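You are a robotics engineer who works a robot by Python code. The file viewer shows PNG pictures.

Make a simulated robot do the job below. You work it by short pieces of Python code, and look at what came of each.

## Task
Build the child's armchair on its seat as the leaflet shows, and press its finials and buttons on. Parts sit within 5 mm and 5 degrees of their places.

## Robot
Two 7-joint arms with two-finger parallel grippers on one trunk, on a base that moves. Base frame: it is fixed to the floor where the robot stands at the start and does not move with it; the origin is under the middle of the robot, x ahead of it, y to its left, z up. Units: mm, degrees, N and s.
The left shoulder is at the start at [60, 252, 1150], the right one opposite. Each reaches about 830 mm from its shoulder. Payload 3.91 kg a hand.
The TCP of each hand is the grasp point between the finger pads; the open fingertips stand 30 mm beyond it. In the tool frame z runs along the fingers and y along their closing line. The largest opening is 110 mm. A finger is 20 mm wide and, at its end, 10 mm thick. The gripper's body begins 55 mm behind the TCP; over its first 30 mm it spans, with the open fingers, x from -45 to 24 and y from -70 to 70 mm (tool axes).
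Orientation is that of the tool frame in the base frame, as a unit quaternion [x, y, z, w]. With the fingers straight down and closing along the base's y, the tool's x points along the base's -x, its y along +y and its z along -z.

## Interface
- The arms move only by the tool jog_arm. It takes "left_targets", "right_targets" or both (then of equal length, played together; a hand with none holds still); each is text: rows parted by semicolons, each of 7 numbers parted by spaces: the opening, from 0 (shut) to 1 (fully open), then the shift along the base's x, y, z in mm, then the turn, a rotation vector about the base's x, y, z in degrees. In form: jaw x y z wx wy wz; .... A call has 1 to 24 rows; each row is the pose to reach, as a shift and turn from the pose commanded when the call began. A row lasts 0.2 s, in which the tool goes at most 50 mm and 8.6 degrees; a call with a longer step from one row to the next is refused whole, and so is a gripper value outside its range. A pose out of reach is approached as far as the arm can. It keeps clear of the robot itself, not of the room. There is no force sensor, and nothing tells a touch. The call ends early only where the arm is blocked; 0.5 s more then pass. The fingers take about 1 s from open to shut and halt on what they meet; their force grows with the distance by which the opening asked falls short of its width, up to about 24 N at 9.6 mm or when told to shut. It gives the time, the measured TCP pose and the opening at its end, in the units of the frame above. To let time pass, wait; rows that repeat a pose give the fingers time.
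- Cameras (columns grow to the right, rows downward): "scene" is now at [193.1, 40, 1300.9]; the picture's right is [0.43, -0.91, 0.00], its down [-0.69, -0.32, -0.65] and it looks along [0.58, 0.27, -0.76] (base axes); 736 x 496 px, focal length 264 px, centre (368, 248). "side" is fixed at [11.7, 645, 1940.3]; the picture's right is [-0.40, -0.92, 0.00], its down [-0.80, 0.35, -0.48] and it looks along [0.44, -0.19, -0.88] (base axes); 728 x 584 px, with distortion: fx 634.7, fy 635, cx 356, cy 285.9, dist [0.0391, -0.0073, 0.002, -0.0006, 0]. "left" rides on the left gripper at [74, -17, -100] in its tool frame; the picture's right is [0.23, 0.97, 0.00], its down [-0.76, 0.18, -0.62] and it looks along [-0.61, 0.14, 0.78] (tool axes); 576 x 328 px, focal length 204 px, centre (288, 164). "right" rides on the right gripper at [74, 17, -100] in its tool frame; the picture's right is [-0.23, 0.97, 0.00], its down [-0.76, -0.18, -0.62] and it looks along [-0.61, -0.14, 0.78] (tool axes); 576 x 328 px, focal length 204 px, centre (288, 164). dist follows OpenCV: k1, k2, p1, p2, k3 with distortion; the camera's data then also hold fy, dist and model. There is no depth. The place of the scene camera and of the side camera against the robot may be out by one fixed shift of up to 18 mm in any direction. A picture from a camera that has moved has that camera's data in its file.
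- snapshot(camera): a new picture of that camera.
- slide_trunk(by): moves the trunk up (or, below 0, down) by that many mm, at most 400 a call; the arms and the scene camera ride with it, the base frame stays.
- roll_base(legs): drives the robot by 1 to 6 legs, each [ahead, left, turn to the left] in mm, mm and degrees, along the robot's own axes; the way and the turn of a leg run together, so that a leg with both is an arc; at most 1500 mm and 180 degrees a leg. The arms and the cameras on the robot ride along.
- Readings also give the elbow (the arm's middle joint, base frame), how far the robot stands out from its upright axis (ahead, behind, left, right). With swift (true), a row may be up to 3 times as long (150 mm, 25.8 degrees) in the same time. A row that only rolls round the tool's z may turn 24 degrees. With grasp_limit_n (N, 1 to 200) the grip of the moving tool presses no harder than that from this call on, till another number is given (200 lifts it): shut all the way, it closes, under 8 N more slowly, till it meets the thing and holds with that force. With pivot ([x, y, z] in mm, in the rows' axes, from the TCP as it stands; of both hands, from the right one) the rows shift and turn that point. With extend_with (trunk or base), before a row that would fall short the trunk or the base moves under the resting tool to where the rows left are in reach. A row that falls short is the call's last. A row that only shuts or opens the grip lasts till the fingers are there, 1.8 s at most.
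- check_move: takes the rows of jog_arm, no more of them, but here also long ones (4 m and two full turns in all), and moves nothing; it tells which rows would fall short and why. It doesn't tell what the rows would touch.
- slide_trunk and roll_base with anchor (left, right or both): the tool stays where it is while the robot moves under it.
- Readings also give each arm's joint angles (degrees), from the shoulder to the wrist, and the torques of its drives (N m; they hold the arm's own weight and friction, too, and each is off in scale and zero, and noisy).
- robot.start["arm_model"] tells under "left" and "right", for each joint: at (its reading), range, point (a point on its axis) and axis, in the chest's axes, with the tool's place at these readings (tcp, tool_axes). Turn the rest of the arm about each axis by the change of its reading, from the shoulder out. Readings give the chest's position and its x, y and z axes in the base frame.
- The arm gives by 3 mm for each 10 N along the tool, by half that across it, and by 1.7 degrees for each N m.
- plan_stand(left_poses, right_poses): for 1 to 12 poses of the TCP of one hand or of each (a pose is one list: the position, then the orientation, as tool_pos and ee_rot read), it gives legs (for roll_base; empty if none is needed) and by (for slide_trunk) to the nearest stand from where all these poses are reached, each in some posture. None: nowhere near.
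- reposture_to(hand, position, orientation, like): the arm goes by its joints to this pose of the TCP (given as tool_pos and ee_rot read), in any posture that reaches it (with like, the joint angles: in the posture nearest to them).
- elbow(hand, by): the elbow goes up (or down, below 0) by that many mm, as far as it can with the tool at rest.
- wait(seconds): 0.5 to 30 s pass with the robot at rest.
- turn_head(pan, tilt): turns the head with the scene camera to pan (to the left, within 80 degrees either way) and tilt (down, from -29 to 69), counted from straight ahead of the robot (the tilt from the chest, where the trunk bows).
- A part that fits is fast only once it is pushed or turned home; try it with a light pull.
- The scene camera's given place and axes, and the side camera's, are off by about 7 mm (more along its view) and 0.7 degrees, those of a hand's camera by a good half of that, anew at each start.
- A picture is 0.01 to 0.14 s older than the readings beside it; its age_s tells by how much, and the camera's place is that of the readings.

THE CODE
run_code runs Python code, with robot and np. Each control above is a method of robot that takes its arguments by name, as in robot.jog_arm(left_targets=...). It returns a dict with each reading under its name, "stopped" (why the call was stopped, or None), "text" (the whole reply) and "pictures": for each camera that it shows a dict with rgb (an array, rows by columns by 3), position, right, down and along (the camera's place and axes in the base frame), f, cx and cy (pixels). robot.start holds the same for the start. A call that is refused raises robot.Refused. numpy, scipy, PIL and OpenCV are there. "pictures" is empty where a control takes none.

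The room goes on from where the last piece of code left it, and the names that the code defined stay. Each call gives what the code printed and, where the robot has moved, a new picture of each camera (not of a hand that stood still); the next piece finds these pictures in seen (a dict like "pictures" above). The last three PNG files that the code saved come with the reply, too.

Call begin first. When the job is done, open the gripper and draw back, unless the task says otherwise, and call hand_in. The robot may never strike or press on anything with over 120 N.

Request:
begin()

```text
The code runs in /workdir/runs/start0.
time_s: 0.0
left_tool_pos: [316.3, 368.5, 1157.2]
left_ee_rot: [0.0, 1.0, 0.001, 0.0]
left_width: 110.1
left_joint angles: [28.7, 111.6, 25.5, 126.2, 124.6, -98.4, 43.2]
left_joint torques: [8.97, 9.14, 7.49, -4.28, 0.1, 0.08, -0.01]
left_elbow: [81.1, 556.0, 1283.5]
right_tool_pos: [527.7, -371.0, 1206.8]
right_ee_rot: [0.0, 1.0, 0.001, 0.0]
right_width: 110.1
right_joint angles: [142.4, 49.1, -88.6, 76.1, 102.8, -115.2, 30.1]
right_joint torques: [15.84, -4.44, 8.61, -0.82, -0.07, 0.29, -0.27]
right_elbow: [276.7, -486.4, 1258.2]
trunk travel left (down, up): [-413.0, 101.0]
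robot x, y, heading: [-3.1, 0.2, 0.1]
stands out: [579.0, 286.0, 636.0, 549.0]
chest position: [42.3, -0.4, 1159.0]
chest axes: [[0.9028, 0.0, -0.4302], [0.0, 1.0, 0.0], [0.4302, 0.0, 0.9028]]
head pan, tilt: [25.2, 49.8]
at 0 s; pictures: scene, right, left, side
```

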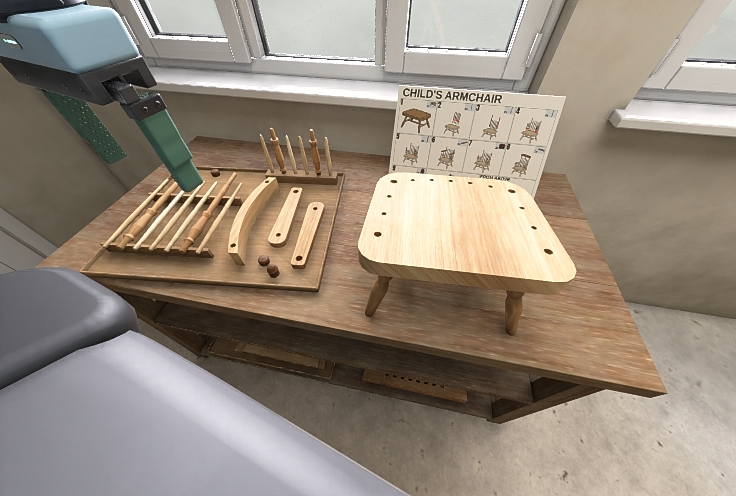

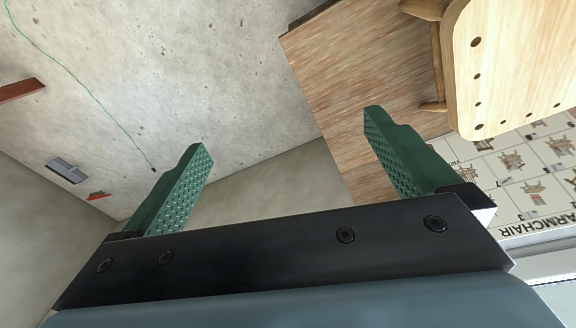

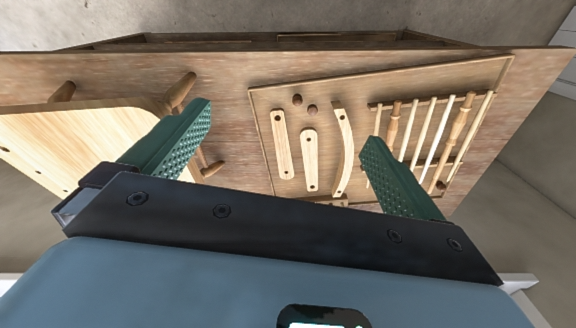

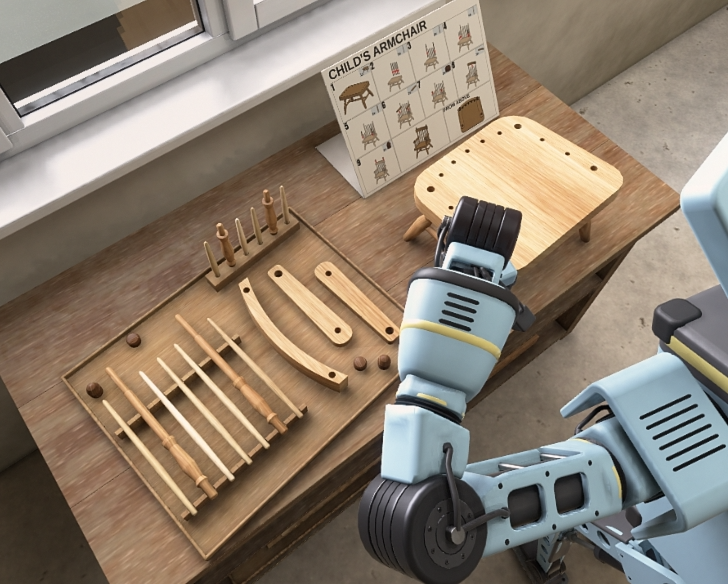

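```python
import cv2, json
from PIL import Image
print(robot.start.keys())
for k,v in robot.start.items():
    if k not in('pictures','text'): print(k, v)
P=robot.start['pictures']
for k,v in P.items():
    print(k,{a:b for a,b in v.items() if a!='rgb'})
def crop(img,box,s,name):
    x0,y0,x1,y1=box
    im=Image.fromarray(img[y0:y1,x0:x1]).resize((int((x1-x0)*s),int((y1-y0)*s)),Image.BICUBIC)
    im.save(name)
crop(P['scene']['rgb'],(380,75,580,200),6,'a.png')
crop(P['side']['rgb'],(310,0,510,200),6,'b.png')
crop(P['side']['rgb'],(50,170,420,570),3,'c.png')
```

```text
dict_keys(['stopped', 'text', 'time_s', 'left_tool_pos', 'left_ee_rot', 'left_width', 'left_joint angles', 'left_joint torques', 'left_elbow', 'right_tool_pos', 'right_ee_rot', 'right_width', 'right_joint angles', 'right_joint torques', 'right_elbow', 'trunk travel left (down, up)', 'robot x, y, heading', 'stands out', 'chest position', 'chest axes', 'head pan, tilt', 'pictures', 'arm_model'])
stopped None
time_s 0.0
left_tool_pos [316.3, 368.5, 1157.2]
left_ee_rot [0.0, 1.0, 0.001, 0.0]
left_width 110.1
left_joint angles [28.7, 111.6, 25.5, 126.2, 124.6, -98.4, 43.2]
left_joint torques [8.97, 9.14, 7.49, -4.28, 0.1, 0.08, -0.01]
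left_elbow [81.1, 556.0, 1283.5]
right_tool_pos [527.7, -371.0, 1206.8]
right_ee_rot [0.0, 1.0, 0.001, 0.0]
right_width 110.1
right_joint angles [142.4, 49.1, -88.6, 76.1, 102.8, -115.2, 30.1]
right_joint torques [15.84, -4.44, 8.61, -0.82, -0.07, 0.29, -0.27]
right_elbow [276.7, -486.4, 1258.2]
trunk travel left (down, up) [-413.0, 101.0]
robot x, y, heading [-3.1, 0.2, 0.1]
stands out [579.0, 286.0, 636.0, 549.0]
chest position [42.3, -0.4, 1159.0]
chest axes [[0.9028, 0.0, -0.4302], [0.0, 1.0, 0.0], [0.4302, 0.0, 0.9028]]
head pan, tilt [25.2, 49.8]
arm_model {'left': {'at': [28.71, 111.58, 25.46, 126.23, 124.62, -98.37, 43.23], 'range': [[-66.0, 170.0], [-23.0, 147.0], [-147.0, 147.0], [2.0, 144.0], [-164.0, 164.0], [-115.0, 115.0], [-172.0, 172.0]], 'point': [[20.0, 182.0, 0.0], [20.0, 252.0, 0.0], [2.4, 344.8, 32.2], [-20.8, 556.7, 130.9], [43.4, 509.8, 196.1], [166.3, 368.4, 288.4], [190.0, 368.4, 238.7]], 'axis': [[0.0, -1.0, 0.0], [0.8771, 0.0, 0.4803], [0.1767, -0.9299, -0.3226], [0.7803, 0.3321, -0.5299], [-0.5883, 0.6772, -0.4419], [-0.6179, -0.729, -0.2946], [-0.4304, 0.0, 0.9026]], 'slides': [False, False, False, False, False, False, False], 'tcp': [248.1, 368.4, 116.9], 'tool_axes': [[-0.9026, -0.0006, -0.4304], [-0.0005, 1.0, -0.0003], [0.4304, 0.0, -0.9026]]}, 'right': {'at': [142.44, 49.08, -88.59, 76.06, 102.79, -115.17, 30.07], 'range': [[-66.0, 170.0], [-23.0, 147.0], [-147.0, 147.0], [2.0, 144.0], [-164.0, 164.0], [-115.0, 115.0], [-172.0, 172.0]], 'point': [[20.0, -182.0, 0.0], [20.0, -252.0, 0.0], [59.9, -327.4, 51.8], [166.1, -483.8, 191.2], [226.1, -466.0, 272.8], [335.6, -371.3, 423.4], [359.2, -371.3, 373.7]], 'axis': [[0.0, -1.0, 0.0], [0.7927, 0.0, -0.6096], [0.3993, -0.7556, 0.5193], [-0.8038, -0.0162, 0.5946], [0.5241, 0.4535, 0.7209], [0.4523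, -0.8654, 0.2155], [0.4302, 0.0, -0.9027]], 'slides': [False, False, False, False, False, False, False], 'tcp': [417.3, -371.2, 251.8], 'tool_axes': [[-0.9027, 0.0, -0.4302], [0.0, 1.0, 0.0], [0.4302, 0.0, -0.9027]]}}
scene {'position': array([ 193.1,   40. , 1300.9]), 'right': array([ 0.4254, -0.905 ,  0.    ]), 'down': array([-0.6914, -0.3249, -0.6453]), 'along': array([ 0.584 ,  0.2745, -0.7639]), 'f': 263.5, 'cx': 368.0, 'cy': 248.0, 'age_s': 0.024}
right {'position': array([ 453.8, -355.5, 1306.1]), 'right': array([2.268e-01, 9.739e-01, 8.000e-04]), 'down': array([ 0.7613, -0.1777,  0.6236]), 'along': array([ 0.6075, -0.1408, -0.7817]), 'f': 204.1, 'cx': 288.0, 'cy': 164.0, 'age_s': 0.039}
left {'position': array([ 242.8,  350.5, 1257.9]), 'right': array([-0.2268,  0.9739, -0.    ]), 'down': array([0.7623, 0.1776, 0.6223]), 'along': array([ 0.6062,  0.1411, -0.7827]), 'f': 204.1, 'cx': 288.0, 'cy': 164.0, 'age_s': 0.032}
side {'position': array([  11.7,  645. , 1940.3]), 'right': array([-0.4031, -0.9152,  0.    ]), 'down': array([-0.8031,  0.3537, -0.4796]), 'along': array([ 0.4389, -0.1933, -0.8775]), 'f': 634.7, 'cx': 356.0, 'cy': 285.9, 'fy': 635.0, 'dist': array([ 0.0391, -0.0073,  0.002 , -0.0006,  0.    ]), 'model': 'radial', 'age_s': 0.109}
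at 0 s; pictures: a.png, b.png, c.png
```

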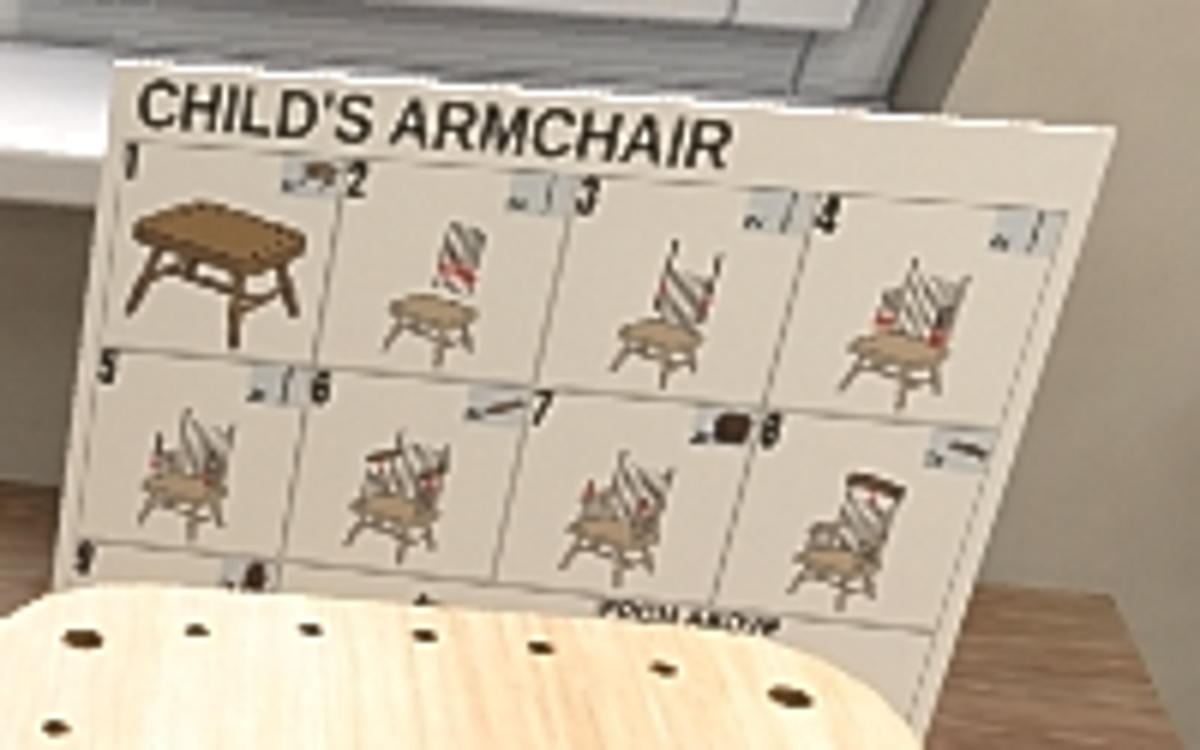

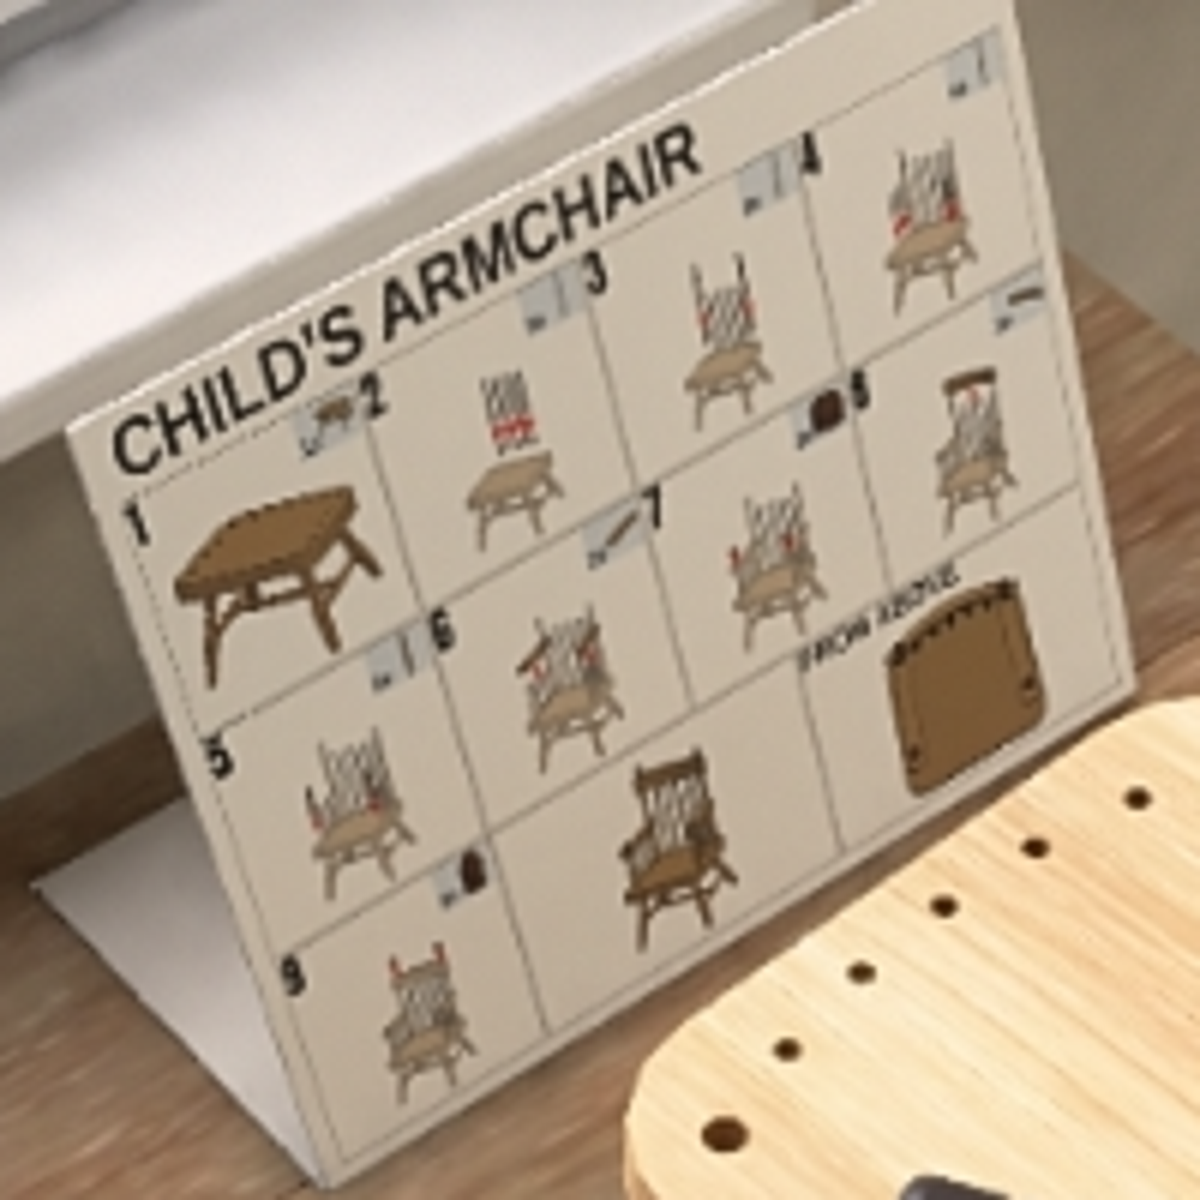

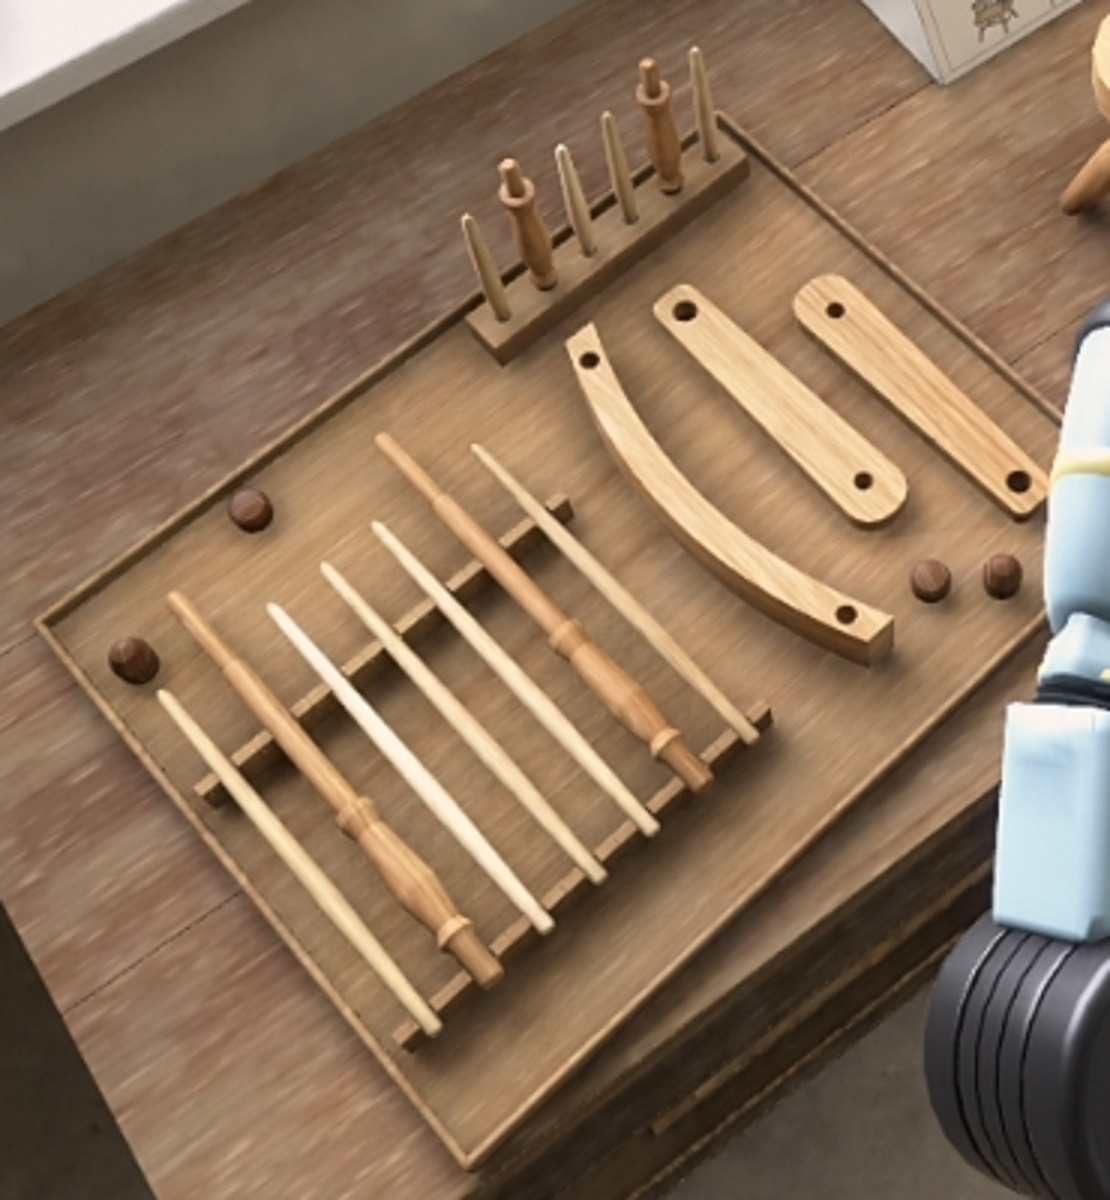

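```python
import time
from scipy.spatial.transform import Rotation as Rot
from scipy.optimize import least_squares
np.set_printoptions(precision=2,suppress=True,linewidth=160)
def camR(c):
    R=np.array([c['right'],c['down'],c['along']]).T
    u,s,vt=np.linalg.svd(R); return u@vt
def ray(c,px):
    px=np.array(px,float)
    if 'dist' in c:
        K=np.array([[c['f'],0,c['cx']],[0,c['fy'],c['cy']],[0,0,1]])
        p=cv2.undistortPoints(px.reshape(1,1,2),K,np.array(c['dist'])).ravel()
    else: p=np.array([(px[0]-c['cx'])/c['f'],(px[1]-c['cy'])/c['f']])
    d=camR(c)@np.array([p[0],p[1],1]); return np.array(c['position'],float),d/np.linalg.norm(d)
def proj(c,X):
    X=np.array(X,float); q=(X-np.array(c['position']))@camR(c)
    if 'dist' in c:
        K=np.array([[c['f'],0,c['cx']],[0,c['fy'],c['cy']],[0,0,1]])
        p,_=cv2.projectPoints(q.reshape(-1,1,3),np.zeros(3),np.zeros(3),K,np.array(c['dist']))
        return p.reshape(q.shape[:-1]+(2,))
    return np.stack([c['cx']+c['f']*q[...,0]/q[...,2],c['cy']+c['f']*q[...,1]/q[...,2]],-1)
def tri(obs):
    A=np.zeros((3,3));b=np.zeros(3);rs=[]
    for c,px in obs:
        o,d=ray(c,px);M=np.eye(3)-np.outer(d,d);A+=M;b+=M@o;rs.append((o,M))
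    X=np.linalg.solve(A,b)
    return X,[round(float(np.linalg.norm(M@(X-o))),2) for o,M in rs]
def onz(c,px,z):
    o,d=ray(c,px);return o+d*(z-o[2])/d[2]
S=P['scene'];D=P['side']
print('backleft hole',tri([(S,(393.5,181.3)),(D,(430.5,189))]))
print('backright hole',tri([(S,(511.5,191)),(D,(517,126))]))
print('frontright hole',tri([(S,(548,251.5)),(D,(594,168))]))
print('tray near left',tri([(S,(81,273)),(D,(206,558))]))
print('tray far right',tri([(S,(344,173)),(D,(290,208))]))
print('crest near hole',tri([(S,(232,246)),(D,(332,375))]))
print('leaflet TL',tri([(S,(399,85)),(D,(321,71))]))
print('table near right',tri([(S,(667,393)),(D,(680,207))]))
```

```text
backleft hole (array([655.13, 200.75, 945.85]), [7.66, 7.66])
backright hole (array([723.41, -36.24, 950.1 ]), [8.6, 8.6])
frontright hole (array([ 554.55, -101.58,  970.7 ]), [7.58, 7.58])
tray near left (array([224.71, 829.96, 769.77]), [3.9, 3.9])
tray far right (array([840.29, 440.06, 784.16]), [9.52, 9.52])
crest near hole (array([423.72, 514.25, 815.9 ]), [5.11, 5.11])
leaflet TL (array([ 945.  ,  307.05, 1036.38]), [7.58, 7.58])
table near right (array([ 469.12, -323.37,  836.29]), [17.96, 17.96])
at 0 s; pictures: none, as the robot has not moved
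```

```python
import pickle
st=dict(robot.start)
LOG=[]
def upd(r):
    global st
    for k,v in r.items():
        if k not in('pictures',): st[k]=v
    return r
def pose(h): return np.array(st[h+'_tool_pos'],float),Rot.from_quat(st[h+'_ee_rot']).as_matrix()
JAW={'left':1.0,'right':1.0}
def unit(v): v=np.array(v,float);return v/np.linalg.norm(v)
def Rzx(z,x):
    z=unit(z);x=np.array(x,float);x=unit(x-z*(x@z));return np.array([x,np.cross(z,x),z]).T
def rv(v): return Rot.from_rotvec(np.radians(np.array(v,float))).as_matrix()
def rlog(R): return np.degrees(Rot.from_matrix(R).as_rotvec())
def fmt(rows): return '; '.join(' '.join('%.3f'%a for a in r) for r in rows)
def mkrows(dp,dr,jaw,v,w):
    n=max(1,int(np.ceil(max(np.linalg.norm(dp)/v,np.linalg.norm(dr)/w))))
    return [[jaw,*(dp*(i+1)/n),*(dr*(i+1)/n)] for i in range(n)]
def show(h):
    p,R=pose(h);print(h,'p',p,'z',R[:,2],'x',R[:,0],'w',st[h+'_width'],'q',st[h+'_joint angles'],'el',st[h+'_elbow'])
def rel(h,dp=(0,0,0),dr=(0,0,0),jaw=None,v=35,w=7,**kw):
    dp=np.array(dp,float);dr=np.array(dr,float)
    if jaw is not None: JAW[h]=jaw
    n=max(1,int(np.ceil(max(np.linalg.norm(dp)/v,np.linalg.norm(dr)/w))))
    k=int(np.ceil(n/24))
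    for i in range(k):
        r=upd(robot.jog_arm(**{h+'_targets':fmt(mkrows(dp/k,dr/k,JAW[h],v,w)[:24])},**kw))
        if r['stopped']: print('STOPPED',r['stopped']);break
    return r
def goto(h,p=None,R=None,jaw=None,v=35,w=7,**kw):
    p0,R0=pose(h)
    dp=np.zeros(3) if p is None else np.array(p,float)-p0
    dr=np.zeros(3) if R is None else rlog(R@R0.T)
    return rel(h,dp,dr,jaw,v,w,**kw)
def chk(h,path):
    p0,R0=pose(h)
    rows=[[JAW[h],*(np.array(p,float)-p0),*rlog(R@R0.T)] for p,R in path]
    r=robot.check_move(**{h+'_targets':fmt(rows)});print(r['text']);return r
RD=Rzx([0,0,-1],[-1,0,0])
r=chk('right',[([600,-100,1200],RD),([640,50,1160],rv([0,-35,0])@RD)])
print(r.keys())
r=robot.snapshot(camera='right');print(r['text']);print({a:b for a,b in r['pictures']['right'].items() if a!='rgb'})
```

```text
every row is in reach
dict_keys(['stopped', 'text', 'every row is in reach', 'pictures'])
taken
{'position': array([ 453.8, -355.5, 1306.1]), 'right': array([0.23, 0.97, 0.  ]), 'down': array([ 0.76, -0.18,  0.62]), 'along': array([ 0.61, -0.14, -0.78]), 'f': 204.1, 'cx': 288.0, 'cy': 164.0, 'age_s': 0.039}
at 0 s; pictures: scene, side
```

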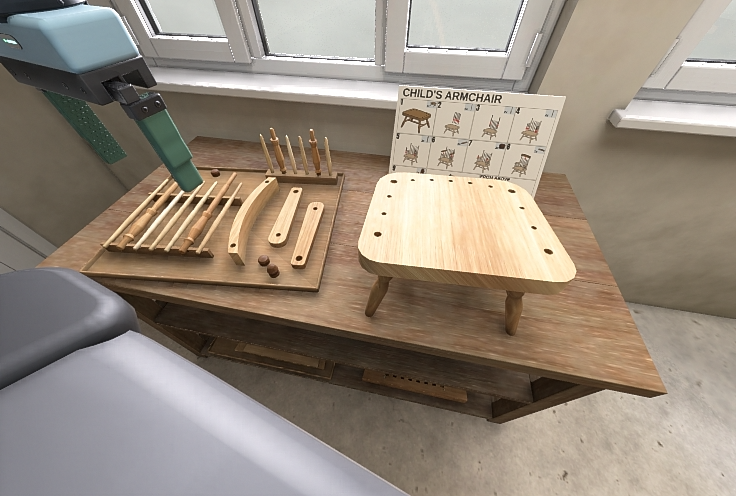

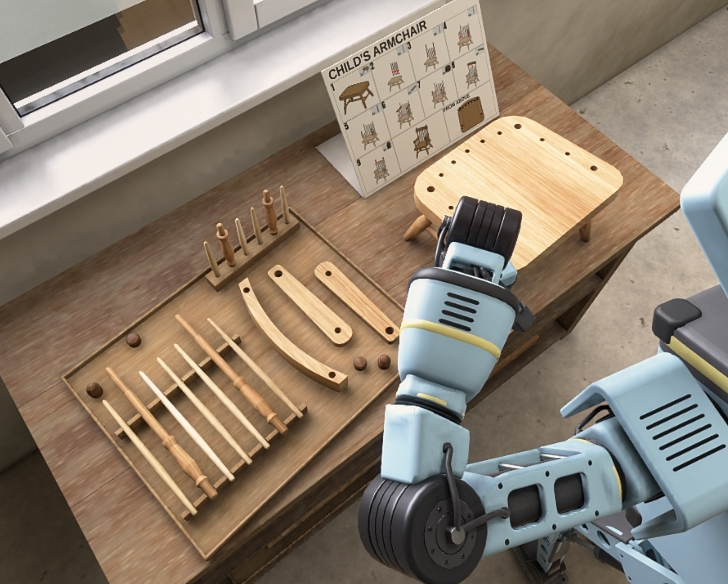

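```python
CAP={}
def cap(cam,name=None):
    r=robot.snapshot(camera=cam);c=dict(r['pictures'][cam])
    if cam in('left','right'):
        c['tp'],c['tR']=pose(cam);c['width']=st[cam+'_width'];c['q']=st[cam+'_joint angles']
    c['cam']=cam
    if name:
        CAP[name]=c;pickle.dump(c,open('cap_%s.pkl'%name,'wb'))
    return c
r=goto('right',[600,-60,1150],RD);print(r['text']);print(r['pictures'].keys())
c=cap('right','r1')
print((c['position']-c['tp'])@c['tR'],camR(c).T@c['tR'])
Image.fromarray(c['rgb']).resize((1728,984),Image.BICUBIC).save('a.png')
```

```text
time_s: 2.5
left_tool_pos: [316.3, 368.6, 1157.2]
left_ee_rot: [0.0, 1.0, 0.001, 0.0]
left_width: 110.1
left_joint angles: [29.1, 111.7, 25.7, 126.0, 125.0, -98.7, 43.2]
left_joint torques: [9.63, 8.85, 7.33, -4.33, 0.13, 0.11, 0.0]
left_elbow: [81.9, 554.1, 1283.8]
right_tool_pos: [600.5, -60.1, 1147.8]
right_ee_rot: [0.0, 1.0, 0.001, -0.001]
right_width: 110.1
right_joint angles: [137.8, 5.8, -96.0, 51.0, 109.6, -101.0, 45.9]
right_joint torques: [19.8, 0.95, 7.51, -1.99, -0.24, 0.5, -0.09]
right_elbow: [373.7, -255.3, 1270.8]
right joints allow a turn about the tool's z of: [130.0, -220.0]
trunk travel left (down, up): [-413.0, 101.0]
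robot x, y, heading: [-3.1, 0.2, 0.1]
stands out: [653.0, 287.0, 635.0, 328.0]
chest position: [43.7, 0.4, 1156.6]
chest axes: [[0.9008, -0.0001, -0.4342], [0.0001, 1.0, -0.0001], [0.4342, 0.0, 0.9008]]
head pan, tilt: [25.2, 49.8]
dict_keys([])
[  74.2    17.5  -101.22] [[-0.23  0.97  0.  ]
 [-0.76 -0.18 -0.63]
 [-0.61 -0.15  0.78]]
at 2 s; pictures: scene, right, side, a.png
```

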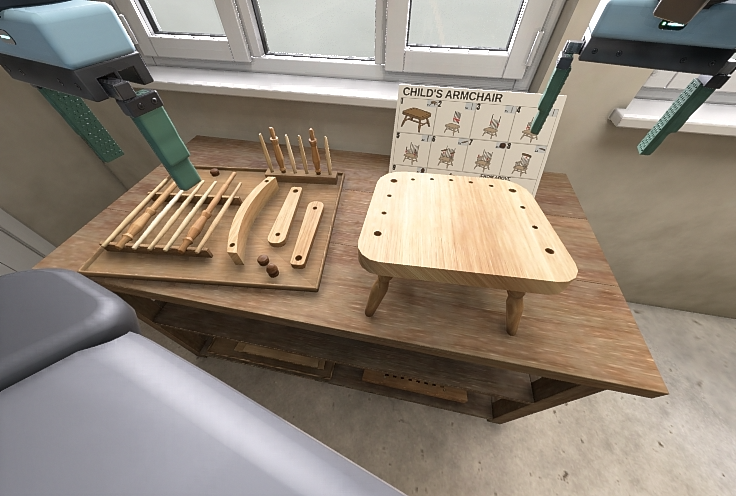

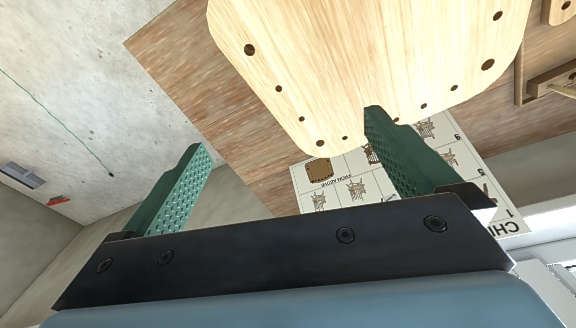

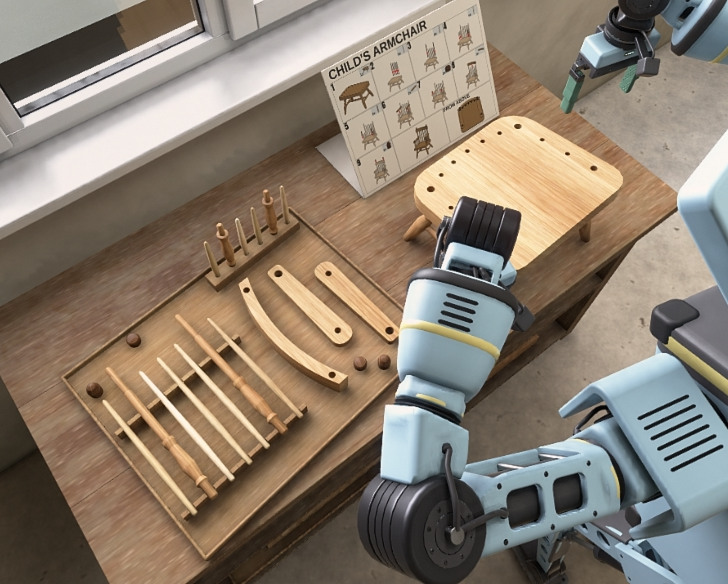

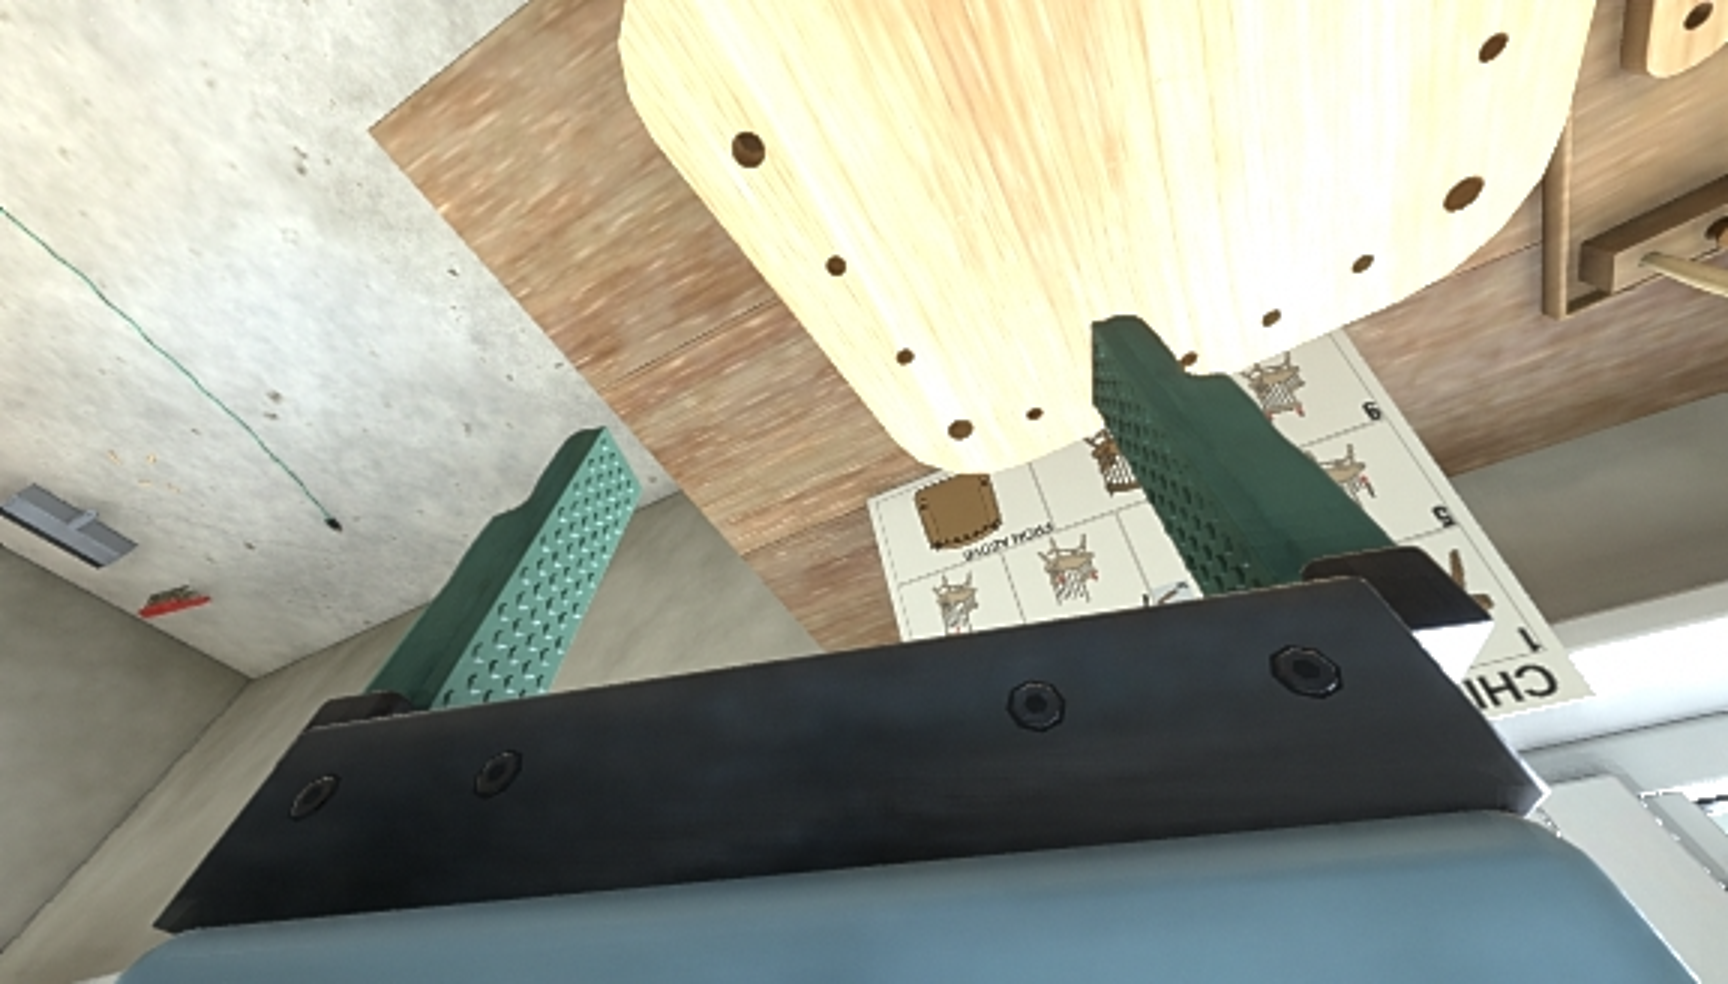

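```python
def mont(names,fn='a.png',cols=3,s=1):
    ims=[CAP[n]['rgb'] if isinstance(n,str) else n for n in names]
    h=max(i.shape[0] for i in ims);w=max(i.shape[1] for i in ims)
    rows=(len(ims)+cols-1)//cols
    M=np.zeros((rows*h,cols*w,3),np.uint8)
    for i,im in enumerate(ims): M[(i//cols)*h:(i//cols)*h+im.shape[0],(i%cols)*w:(i%cols)*w+im.shape[1]]=im
    Image.fromarray(M).resize((int(M.shape[1]*s),int(M.shape[0]*s)),Image.BICUBIC).save(fn)
views=[([600,30,1110],rv([0,0,15])@rv([0,-15,0])@RD),
       ([620,60,1080],rv([0,0,20])@rv([0,-30,0])@RD),
       ([560,20,1090],rv([0,0,45])@rv([0,-25,0])@RD),
       ([600,-20,1090],rv([0,0,80])@rv([0,-15,0])@RD)]
chk('right',views)
for i,(p,R) in enumerate(views):
    r=goto('right',p,R);show('right');c=cap('right','r%d'%(i+2))
    print('  ',(c['position']-c['tp'])@c['tR'],st['chest position'])
mont(['r2','r3','r4','r5'],cols=2,s=1.5)
```

```text
every row is in reach
right p [ 600.    31.4 1112.7] z [ 0.26  0.06 -0.96] x [-0.93 -0.25 -0.26] w 110.1 q [135.7, 1.8, -96.1, 62.4, 99.3, -84.1, 45.3] el [373.8, -229.1, 1262.0]
   [  72.93   16.63 -102.41] [44.1, -0.2, 1158.4]
right p [ 619.9   56.4 1079.6] z [ 0.47  0.17 -0.87] x [-0.81 -0.3  -0.5 ] w 110.1 q [132.3, 3.9, -99.6, 71.7, 86.1, -67.5, 50.9] el [379.4, -244.7, 1248.5]
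   [  74.05   17.14 -101.14] [40.6, 0.0, 1162.9]
right p [ 560.8   20.9 1089.6] z [ 0.3  0.3 -0.9] x [-0.64 -0.64 -0.43] w 110.1 q [133.7, 16.1, -94.9, 87.2, 95.7, -68.5, 27.9] el [372.9, -312.8, 1246.3]
   [  73.22   18.04 -101.36] [43.1, 0.0, 1157.5]
right p [ 599.7  -18.9 1089.5] z [ 0.04  0.25 -0.97] x [-0.16 -0.95 -0.26] w 110.1 q [128.7, 11.5, -90.6, 63.1, 108.0, -84.7, -27.9] el [384.0, -288.3, 1227.0]
   [  72.22   16.95 -100.96] [43.1, -0.1, 1159.5]
at 8 s; pictures: scene, right, side, a.png
```

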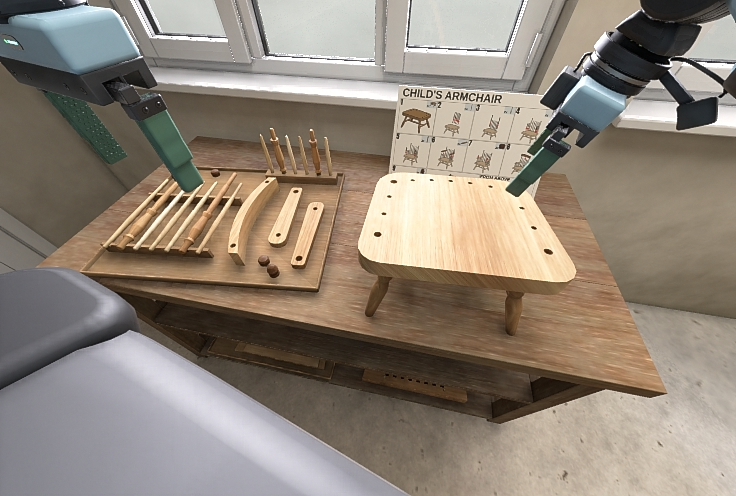

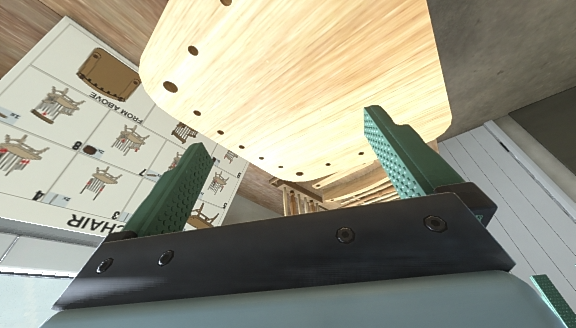

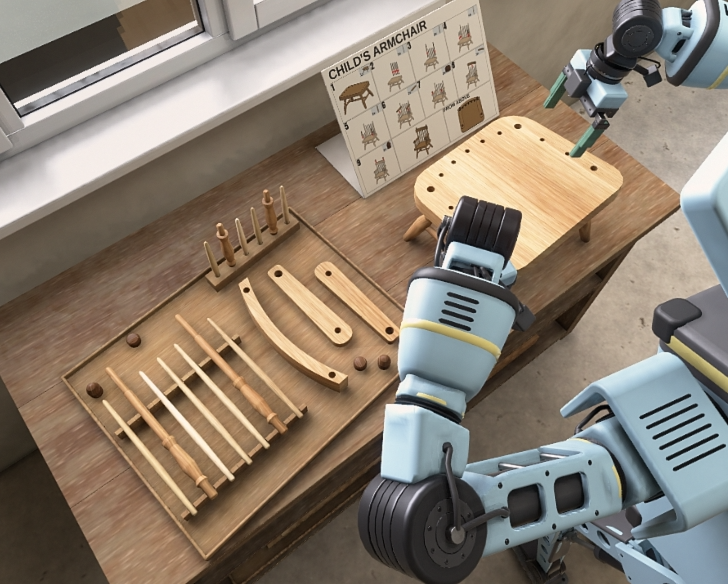

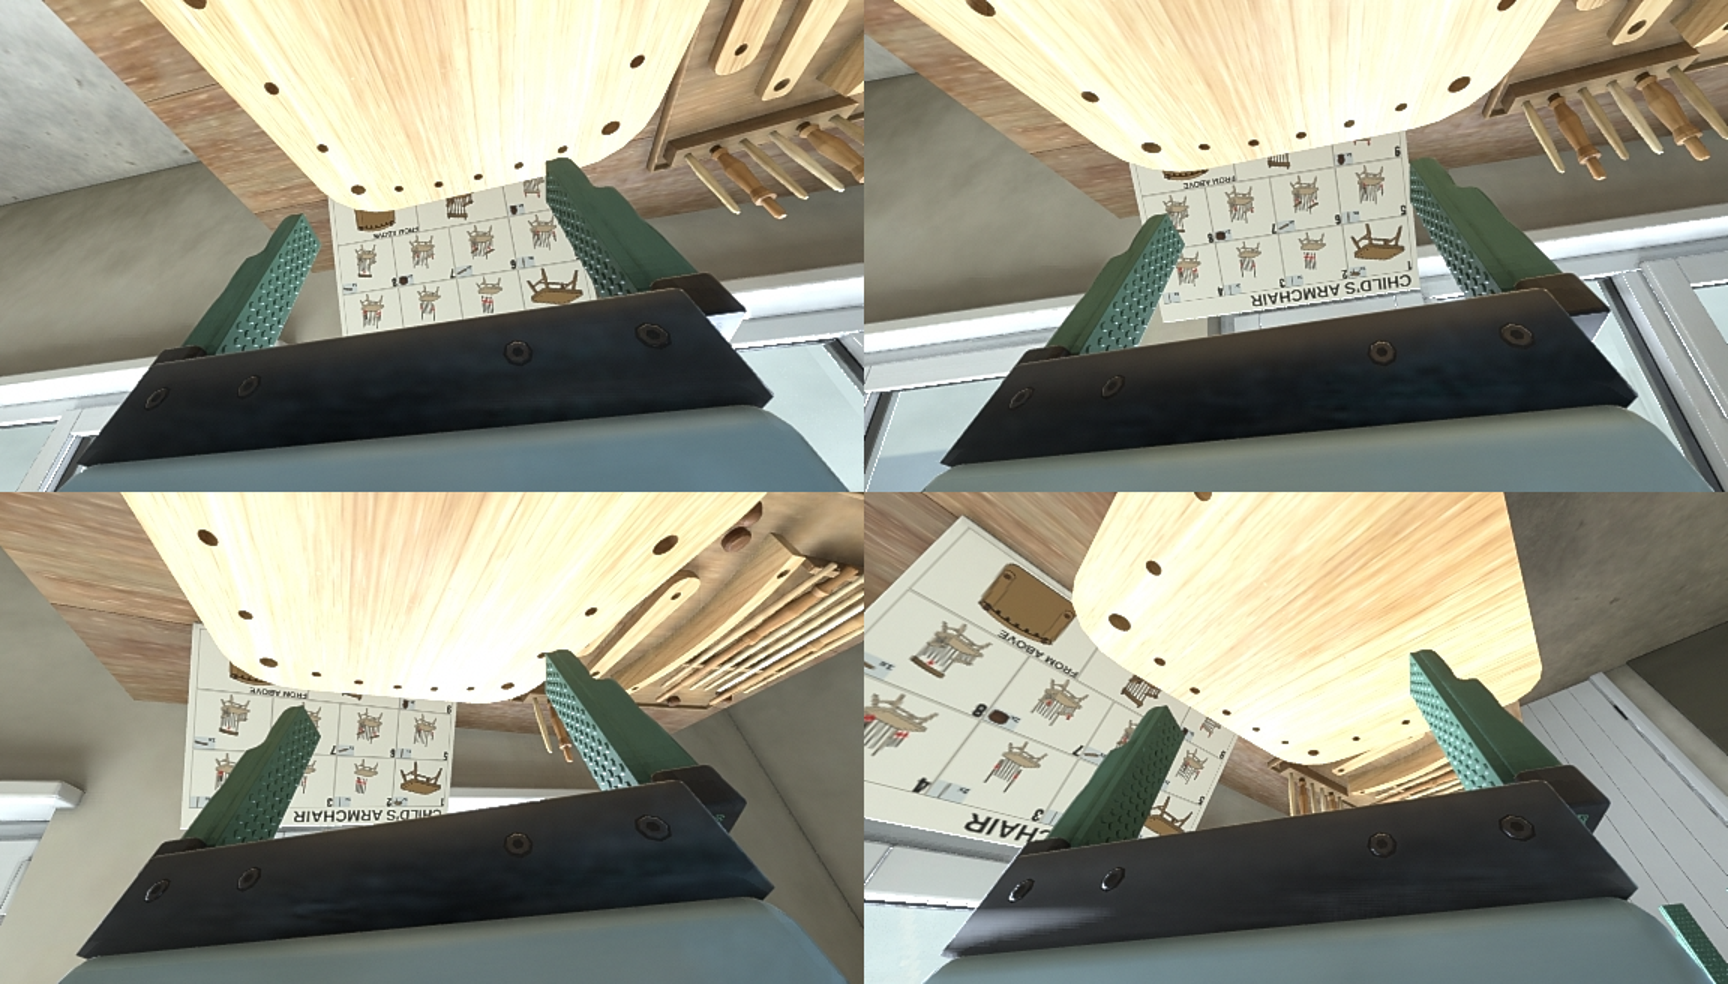

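```python
CMD={'left':[np.array([316.3,368.5,1157.2]),RD.copy()],'right':[np.array([527.7,-371,1206.8]),RD.copy()]}
# replay the commands so far
prev=(np.array([527.7,-371,1206.8]),Rot.from_quat([0,1,.001,0]).as_matrix())
for n,(p,R) in zip(['r1','r2','r3','r4','r5'],[([600,-60,1150],RD)]+views):
    CMD['right'][0]=CMD['right'][0]+np.array(p)-prev[0]; CMD['right'][1]=R@prev[1].T@CMD['right'][1]
    c=CAP[n];c['cp'],c['cR']=CMD['right'][0].copy(),CMD['right'][1].copy();prev=(c['tp'],c['tR'])
    print(n,c['tp']-c['cp'],rlog(c['tR']@c['cR'].T))
def cpose(h): return CMD[h][0].copy(),CMD[h][1].copy()
def resync(h): CMD[h]=list(pose(h))
def dev(h):
    p,R=pose(h);return p-CMD[h][0],rlog(R@CMD[h][1].T)
def rel(h,dp=(0,0,0),dr=(0,0,0),jaw=None,v=35,w=7,**kw):
    dp=np.array(dp,float);dr=np.array(dr,float)
    if jaw is not None: JAW[h]=jaw
    n=max(1,int(np.ceil(max(np.linalg.norm(dp)/v,np.linalg.norm(dr)/w))))
    k=int(np.ceil(n/24))
    for i in range(k):
        r=upd(robot.jog_arm(**{h+'_targets':fmt(mkrows(dp/k,dr/k,JAW[h],v,w)[:24])},**kw))
        CMD[h][0]=CMD[h][0]+dp/k;CMD[h][1]=rv(dr/k)@CMD[h][1]
        if r['stopped']:
            print('STOPPED',r['stopped'],dev(h));print(r['text'][:600]);resync(h);raise RuntimeError('stopped')
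    return r
def goto(h,p=None,R=None,jaw=None,v=35,w=7,**kw):
    p0,R0=cpose(h)
    dp=np.zeros(3) if p is None else np.array(p,float)-p0
    dr=np.zeros(3) if R is None else rlog(R@R0.T)
    return rel(h,dp,dr,jaw,v,w,**kw)
def cap(cam,name=None):
    r=robot.snapshot(camera=cam);c=dict(r['pictures'][cam])
    if cam in('left','right'):
        c['tp'],c['tR']=pose(cam);c['cp'],c['cR']=cpose(cam);c['width']=st[cam+'_width'];c['q']=st[cam+'_joint angles']
    c['cam']=cam;c['chest']=(st['chest position'],st['chest axes'])
    if name:
        CAP[name]=c;pickle.dump(c,open('cap_%s.pkl'%name,'wb'))
    return c
def blob(img,px,rad=10):
    # dark blob on a bright ground near px -> centroid, area
    g=img.astype(float).mean(2);x,y=int(round(px[0])),int(round(px[1]));r=int(rad)
    if x-r<0 or y-r<0 or x+r>=g.shape[1] or y+r>=g.shape[0]:
        pass
    x0,y0=max(0,x-r),max(0,y-r);w=g[y0:y+r+1,x0:x+r+1]
    if w.size<16: return None
    bg=np.percentile(w,75);lo=w.min()
    if bg-lo<50: return None
    m=(w<(bg+lo)/2+0.08*(bg-lo)).astype(np.uint8)
    n,lab,stt,cen=cv2.connectedComponentsWithStats(m)
    if n<2: return None
    k=1+np.argmin([np.hypot(cen[i][0]+x0-px[0],cen[i][1]+y0-px[1]) for i in range(1,n)])
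    bx,by,bw,bh,a=stt[k]
    if bx==0 or by==0 or bx+bw==w.shape[1] or by+bh==w.shape[0]: return None
    mk=cv2.dilate((lab==k).astype(np.uint8),np.ones((3,3),np.uint8))
    ring=cv2.dilate(mk,np.ones((3,3),np.uint8))-mk
    bg=np.median(w[ring>0]); inn=np.percentile(w[lab==k],55)
    wt=np.clip((bg-w)/(bg-inn),0,1)*mk
    yy,xx=np.mgrid[:w.shape[0],:w.shape[1]]
    return np.array([(wt*xx).sum()/wt.sum()+x0,(wt*yy).sum()/wt.sum()+y0]),wt.sum()
# first guess of holes
print(tri([(CAP['r1'],(320,143)),(CAP['r2'],(358/1.5,190/1.5)),(CAP['r3'],((1151-864)/1.5,147/1.5)),(CAP['r5'],(170,87))]))
print(tri([(CAP['r1'],(488,64.5)),(CAP['r2'],(610/1.5,128/1.5)),(CAP['r3'],((1459-864)/1.5,84/1.5)),(CAP['r5'],(300,174))]))
print(tri([(CAP['r1'],(249.5,49.5)),(CAP['r4'],(208/1.5,(538-492)/1.5))]))
```

```text
r1 [ 0.5 -0.1 -2.2] [ 0.23  0.11 -0.  ]
r2 [0.5 1.3 0.5] [-0.03 -0.17  0.22]
r3 [ 0.4 -2.3  0.1] [ 0.02 -0.05  0.24]
r4 [ 1.2 -1.4 -0.3] [ 0.21 -0.18 -0.09]
r5 [ 0.9 -0.3 -0.8] [0.23 0.32 0.38]
(array([729.33, -33.9 , 945.86]), [0.93, 1.21, 4.48, 3.34])
(array([656.86, 208.71, 943.06]), [1.26, 1.03, 4.26, 3.35])
(array([ 550.27,  -72.58, 1047.93]), [10.45, 10.45])
at 8 s; pictures: none, as the robot has not moved
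```

```python
c=CAP['r1']
g={'FR':(249.5,49.5),'R1':(278.7,88.5),'R2':(301.7,119),'BR':(320,143),'S5':(345,137.7),'S3':(396,119.5),'S2':(423.7,106),'S1':(454,87.7),'BL':(488,64.5),'L2':(497.7,15.5)}
H={k:onz(c,v,944.5) for k,v in g.items()}
c=CAP['r3'];H['S4']=onz(c,((1254-864)/1.5,143/1.5),944.5)
H['L1']=onz(S,(382.5,213),944.5);H['FL']=onz(S,(377.5,234),944.5)
for k,v in H.items():print(k,v)
print(onz(S,(548,251.5),944.5),onz(S,(393.5,181.3),944.5),onz(S,(388.5,196),944.5))
views=[([560,0,1130],rv([0,0,30])@rv([0,5,0])@RD),
       ([560,60,1120],rv([0,0,0])@rv([0,-5,0])@RD),
       ([600,60,1060],rv([0,0,-25])@rv([0,-15,0])@RD),
       ([620,-40,1060],rv([0,0,10])@rv([20,0,0])@rv([0,-10,0])@RD)]
chk('right',views)
```

```text
FR [ 563.28 -104.03  944.5 ]
R1 [621.24 -79.57 944.5 ]
R2 [677.09 -55.77 944.5 ]
BR [729.75 -33.02 944.5 ]
S5 [728.84  10.55 944.5 ]
S3 [713.    93.28 944.5 ]
S2 [698.85 133.1  944.5 ]
S1 [679.07 171.53 944.5 ]
BL [655.54 208.66 944.5 ]
L2 [597.57 200.16 944.5 ]
S4 [718.41  49.86 944.5 ]
L1 [560.55 180.76 944.5 ]
FL [503.8  166.58 944.5 ]
[ 592.35 -120.57  944.5 ] [667.95 199.74 944.5 ] [614.98 190.17 944.5 ]
every row is in reach
at 8 s; pictures: scene, side
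```

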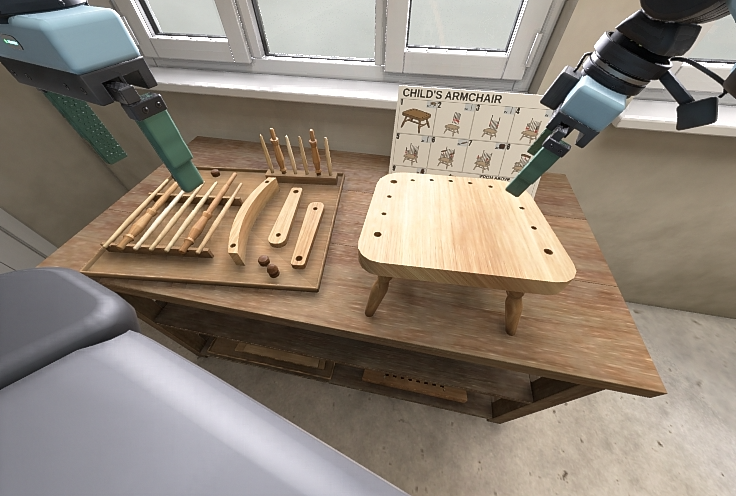

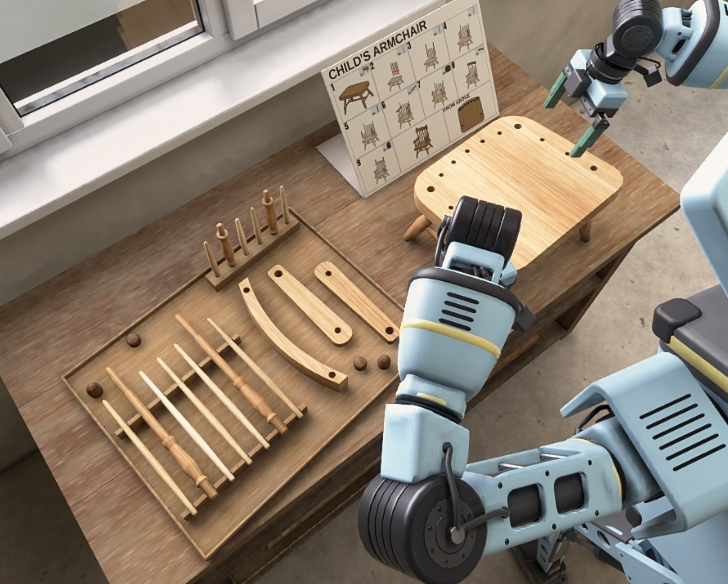

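```python
H['S4']=np.array([723.,52.5,944.5]);H['L1']=np.array([538.,191,944.5]);H['FL']=np.array([477.,183,944.5])
for i,(p,R) in enumerate(views):
    r=goto('right',p,R);show('right');c=cap('right','r%d'%(i+6))
    print('  ',dev('right'),st['chest position'])
mont(['r6','r7','r8','r9'],cols=2,s=1.5)
goto('right',[560,-150,1150],RD);goto('right',[480,-330,1150],RD);show('right')
```

```text
right p [ 560.8    0.1 1131.1] z [-0.07 -0.04 -1.  ] x [-0.87 -0.49  0.09] w 110.1 q [138.1, -0.8, -98.5, 52.5, 115.0, -101.6, 23.6] el [370.3, -218.8, 1272.1]
   (array([0.8, 0.1, 1.1]), array([-0.09, -0.04, -0.31])) [42.7, -0.1, 1157.5]
right p [ 560.3   61.3 1119.9] z [ 0.09 -0.   -1.  ] x [-1.   -0.   -0.09] w 110.1 q [140.0, -6.3, -101.5, 54.0, 113.3, -90.9, 58.5] el [360.8, -188.5, 1281.9]
   (array([ 0.3,  1.3, -0.1]), array([-0.23,  0.07, -0.01])) [43.2, 0.3, 1156.5]
right p [ 602.1   60.8 1061.4] z [ 0.24 -0.11 -0.97] x [-0.87  0.41 -0.26] w 110.1 q [135.9, -10.8, -109.1, 50.5, 104.8, -84.2, 83.2] el [367.8, -161.5, 1249.8]
   (array([2.1, 0.8, 1.4]), array([-0.12, -0.16, -0.05])) [43.5, 0.1, 1156.5]
right p [ 618.4  -39.6 1061. ] z [ 0.11  0.36 -0.92] x [-0.98 -0.12 -0.17] w 110.1 q [127.3, 18.0, -96.0, 68.7, 110.3, -71.4, 40.6] el [379.0, -326.7, 1217.5]
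   (array([-1.6,  0.4,  1. ]), array([ 0.14, -0.22,  0.27])) [41.5, -0.7, 1160.9]
right p [ 481.  -329.4 1152.2] z [-0.  0. -1.] x [-1.   -0.01 -0.  ] w 110.1 q [149.5, 55.2, -103.4, 97.4, 111.1, -102.2, 41.9] el [240.5, -507.5, 1262.5]
at 17 s; pictures: scene, right, side, a.png
```

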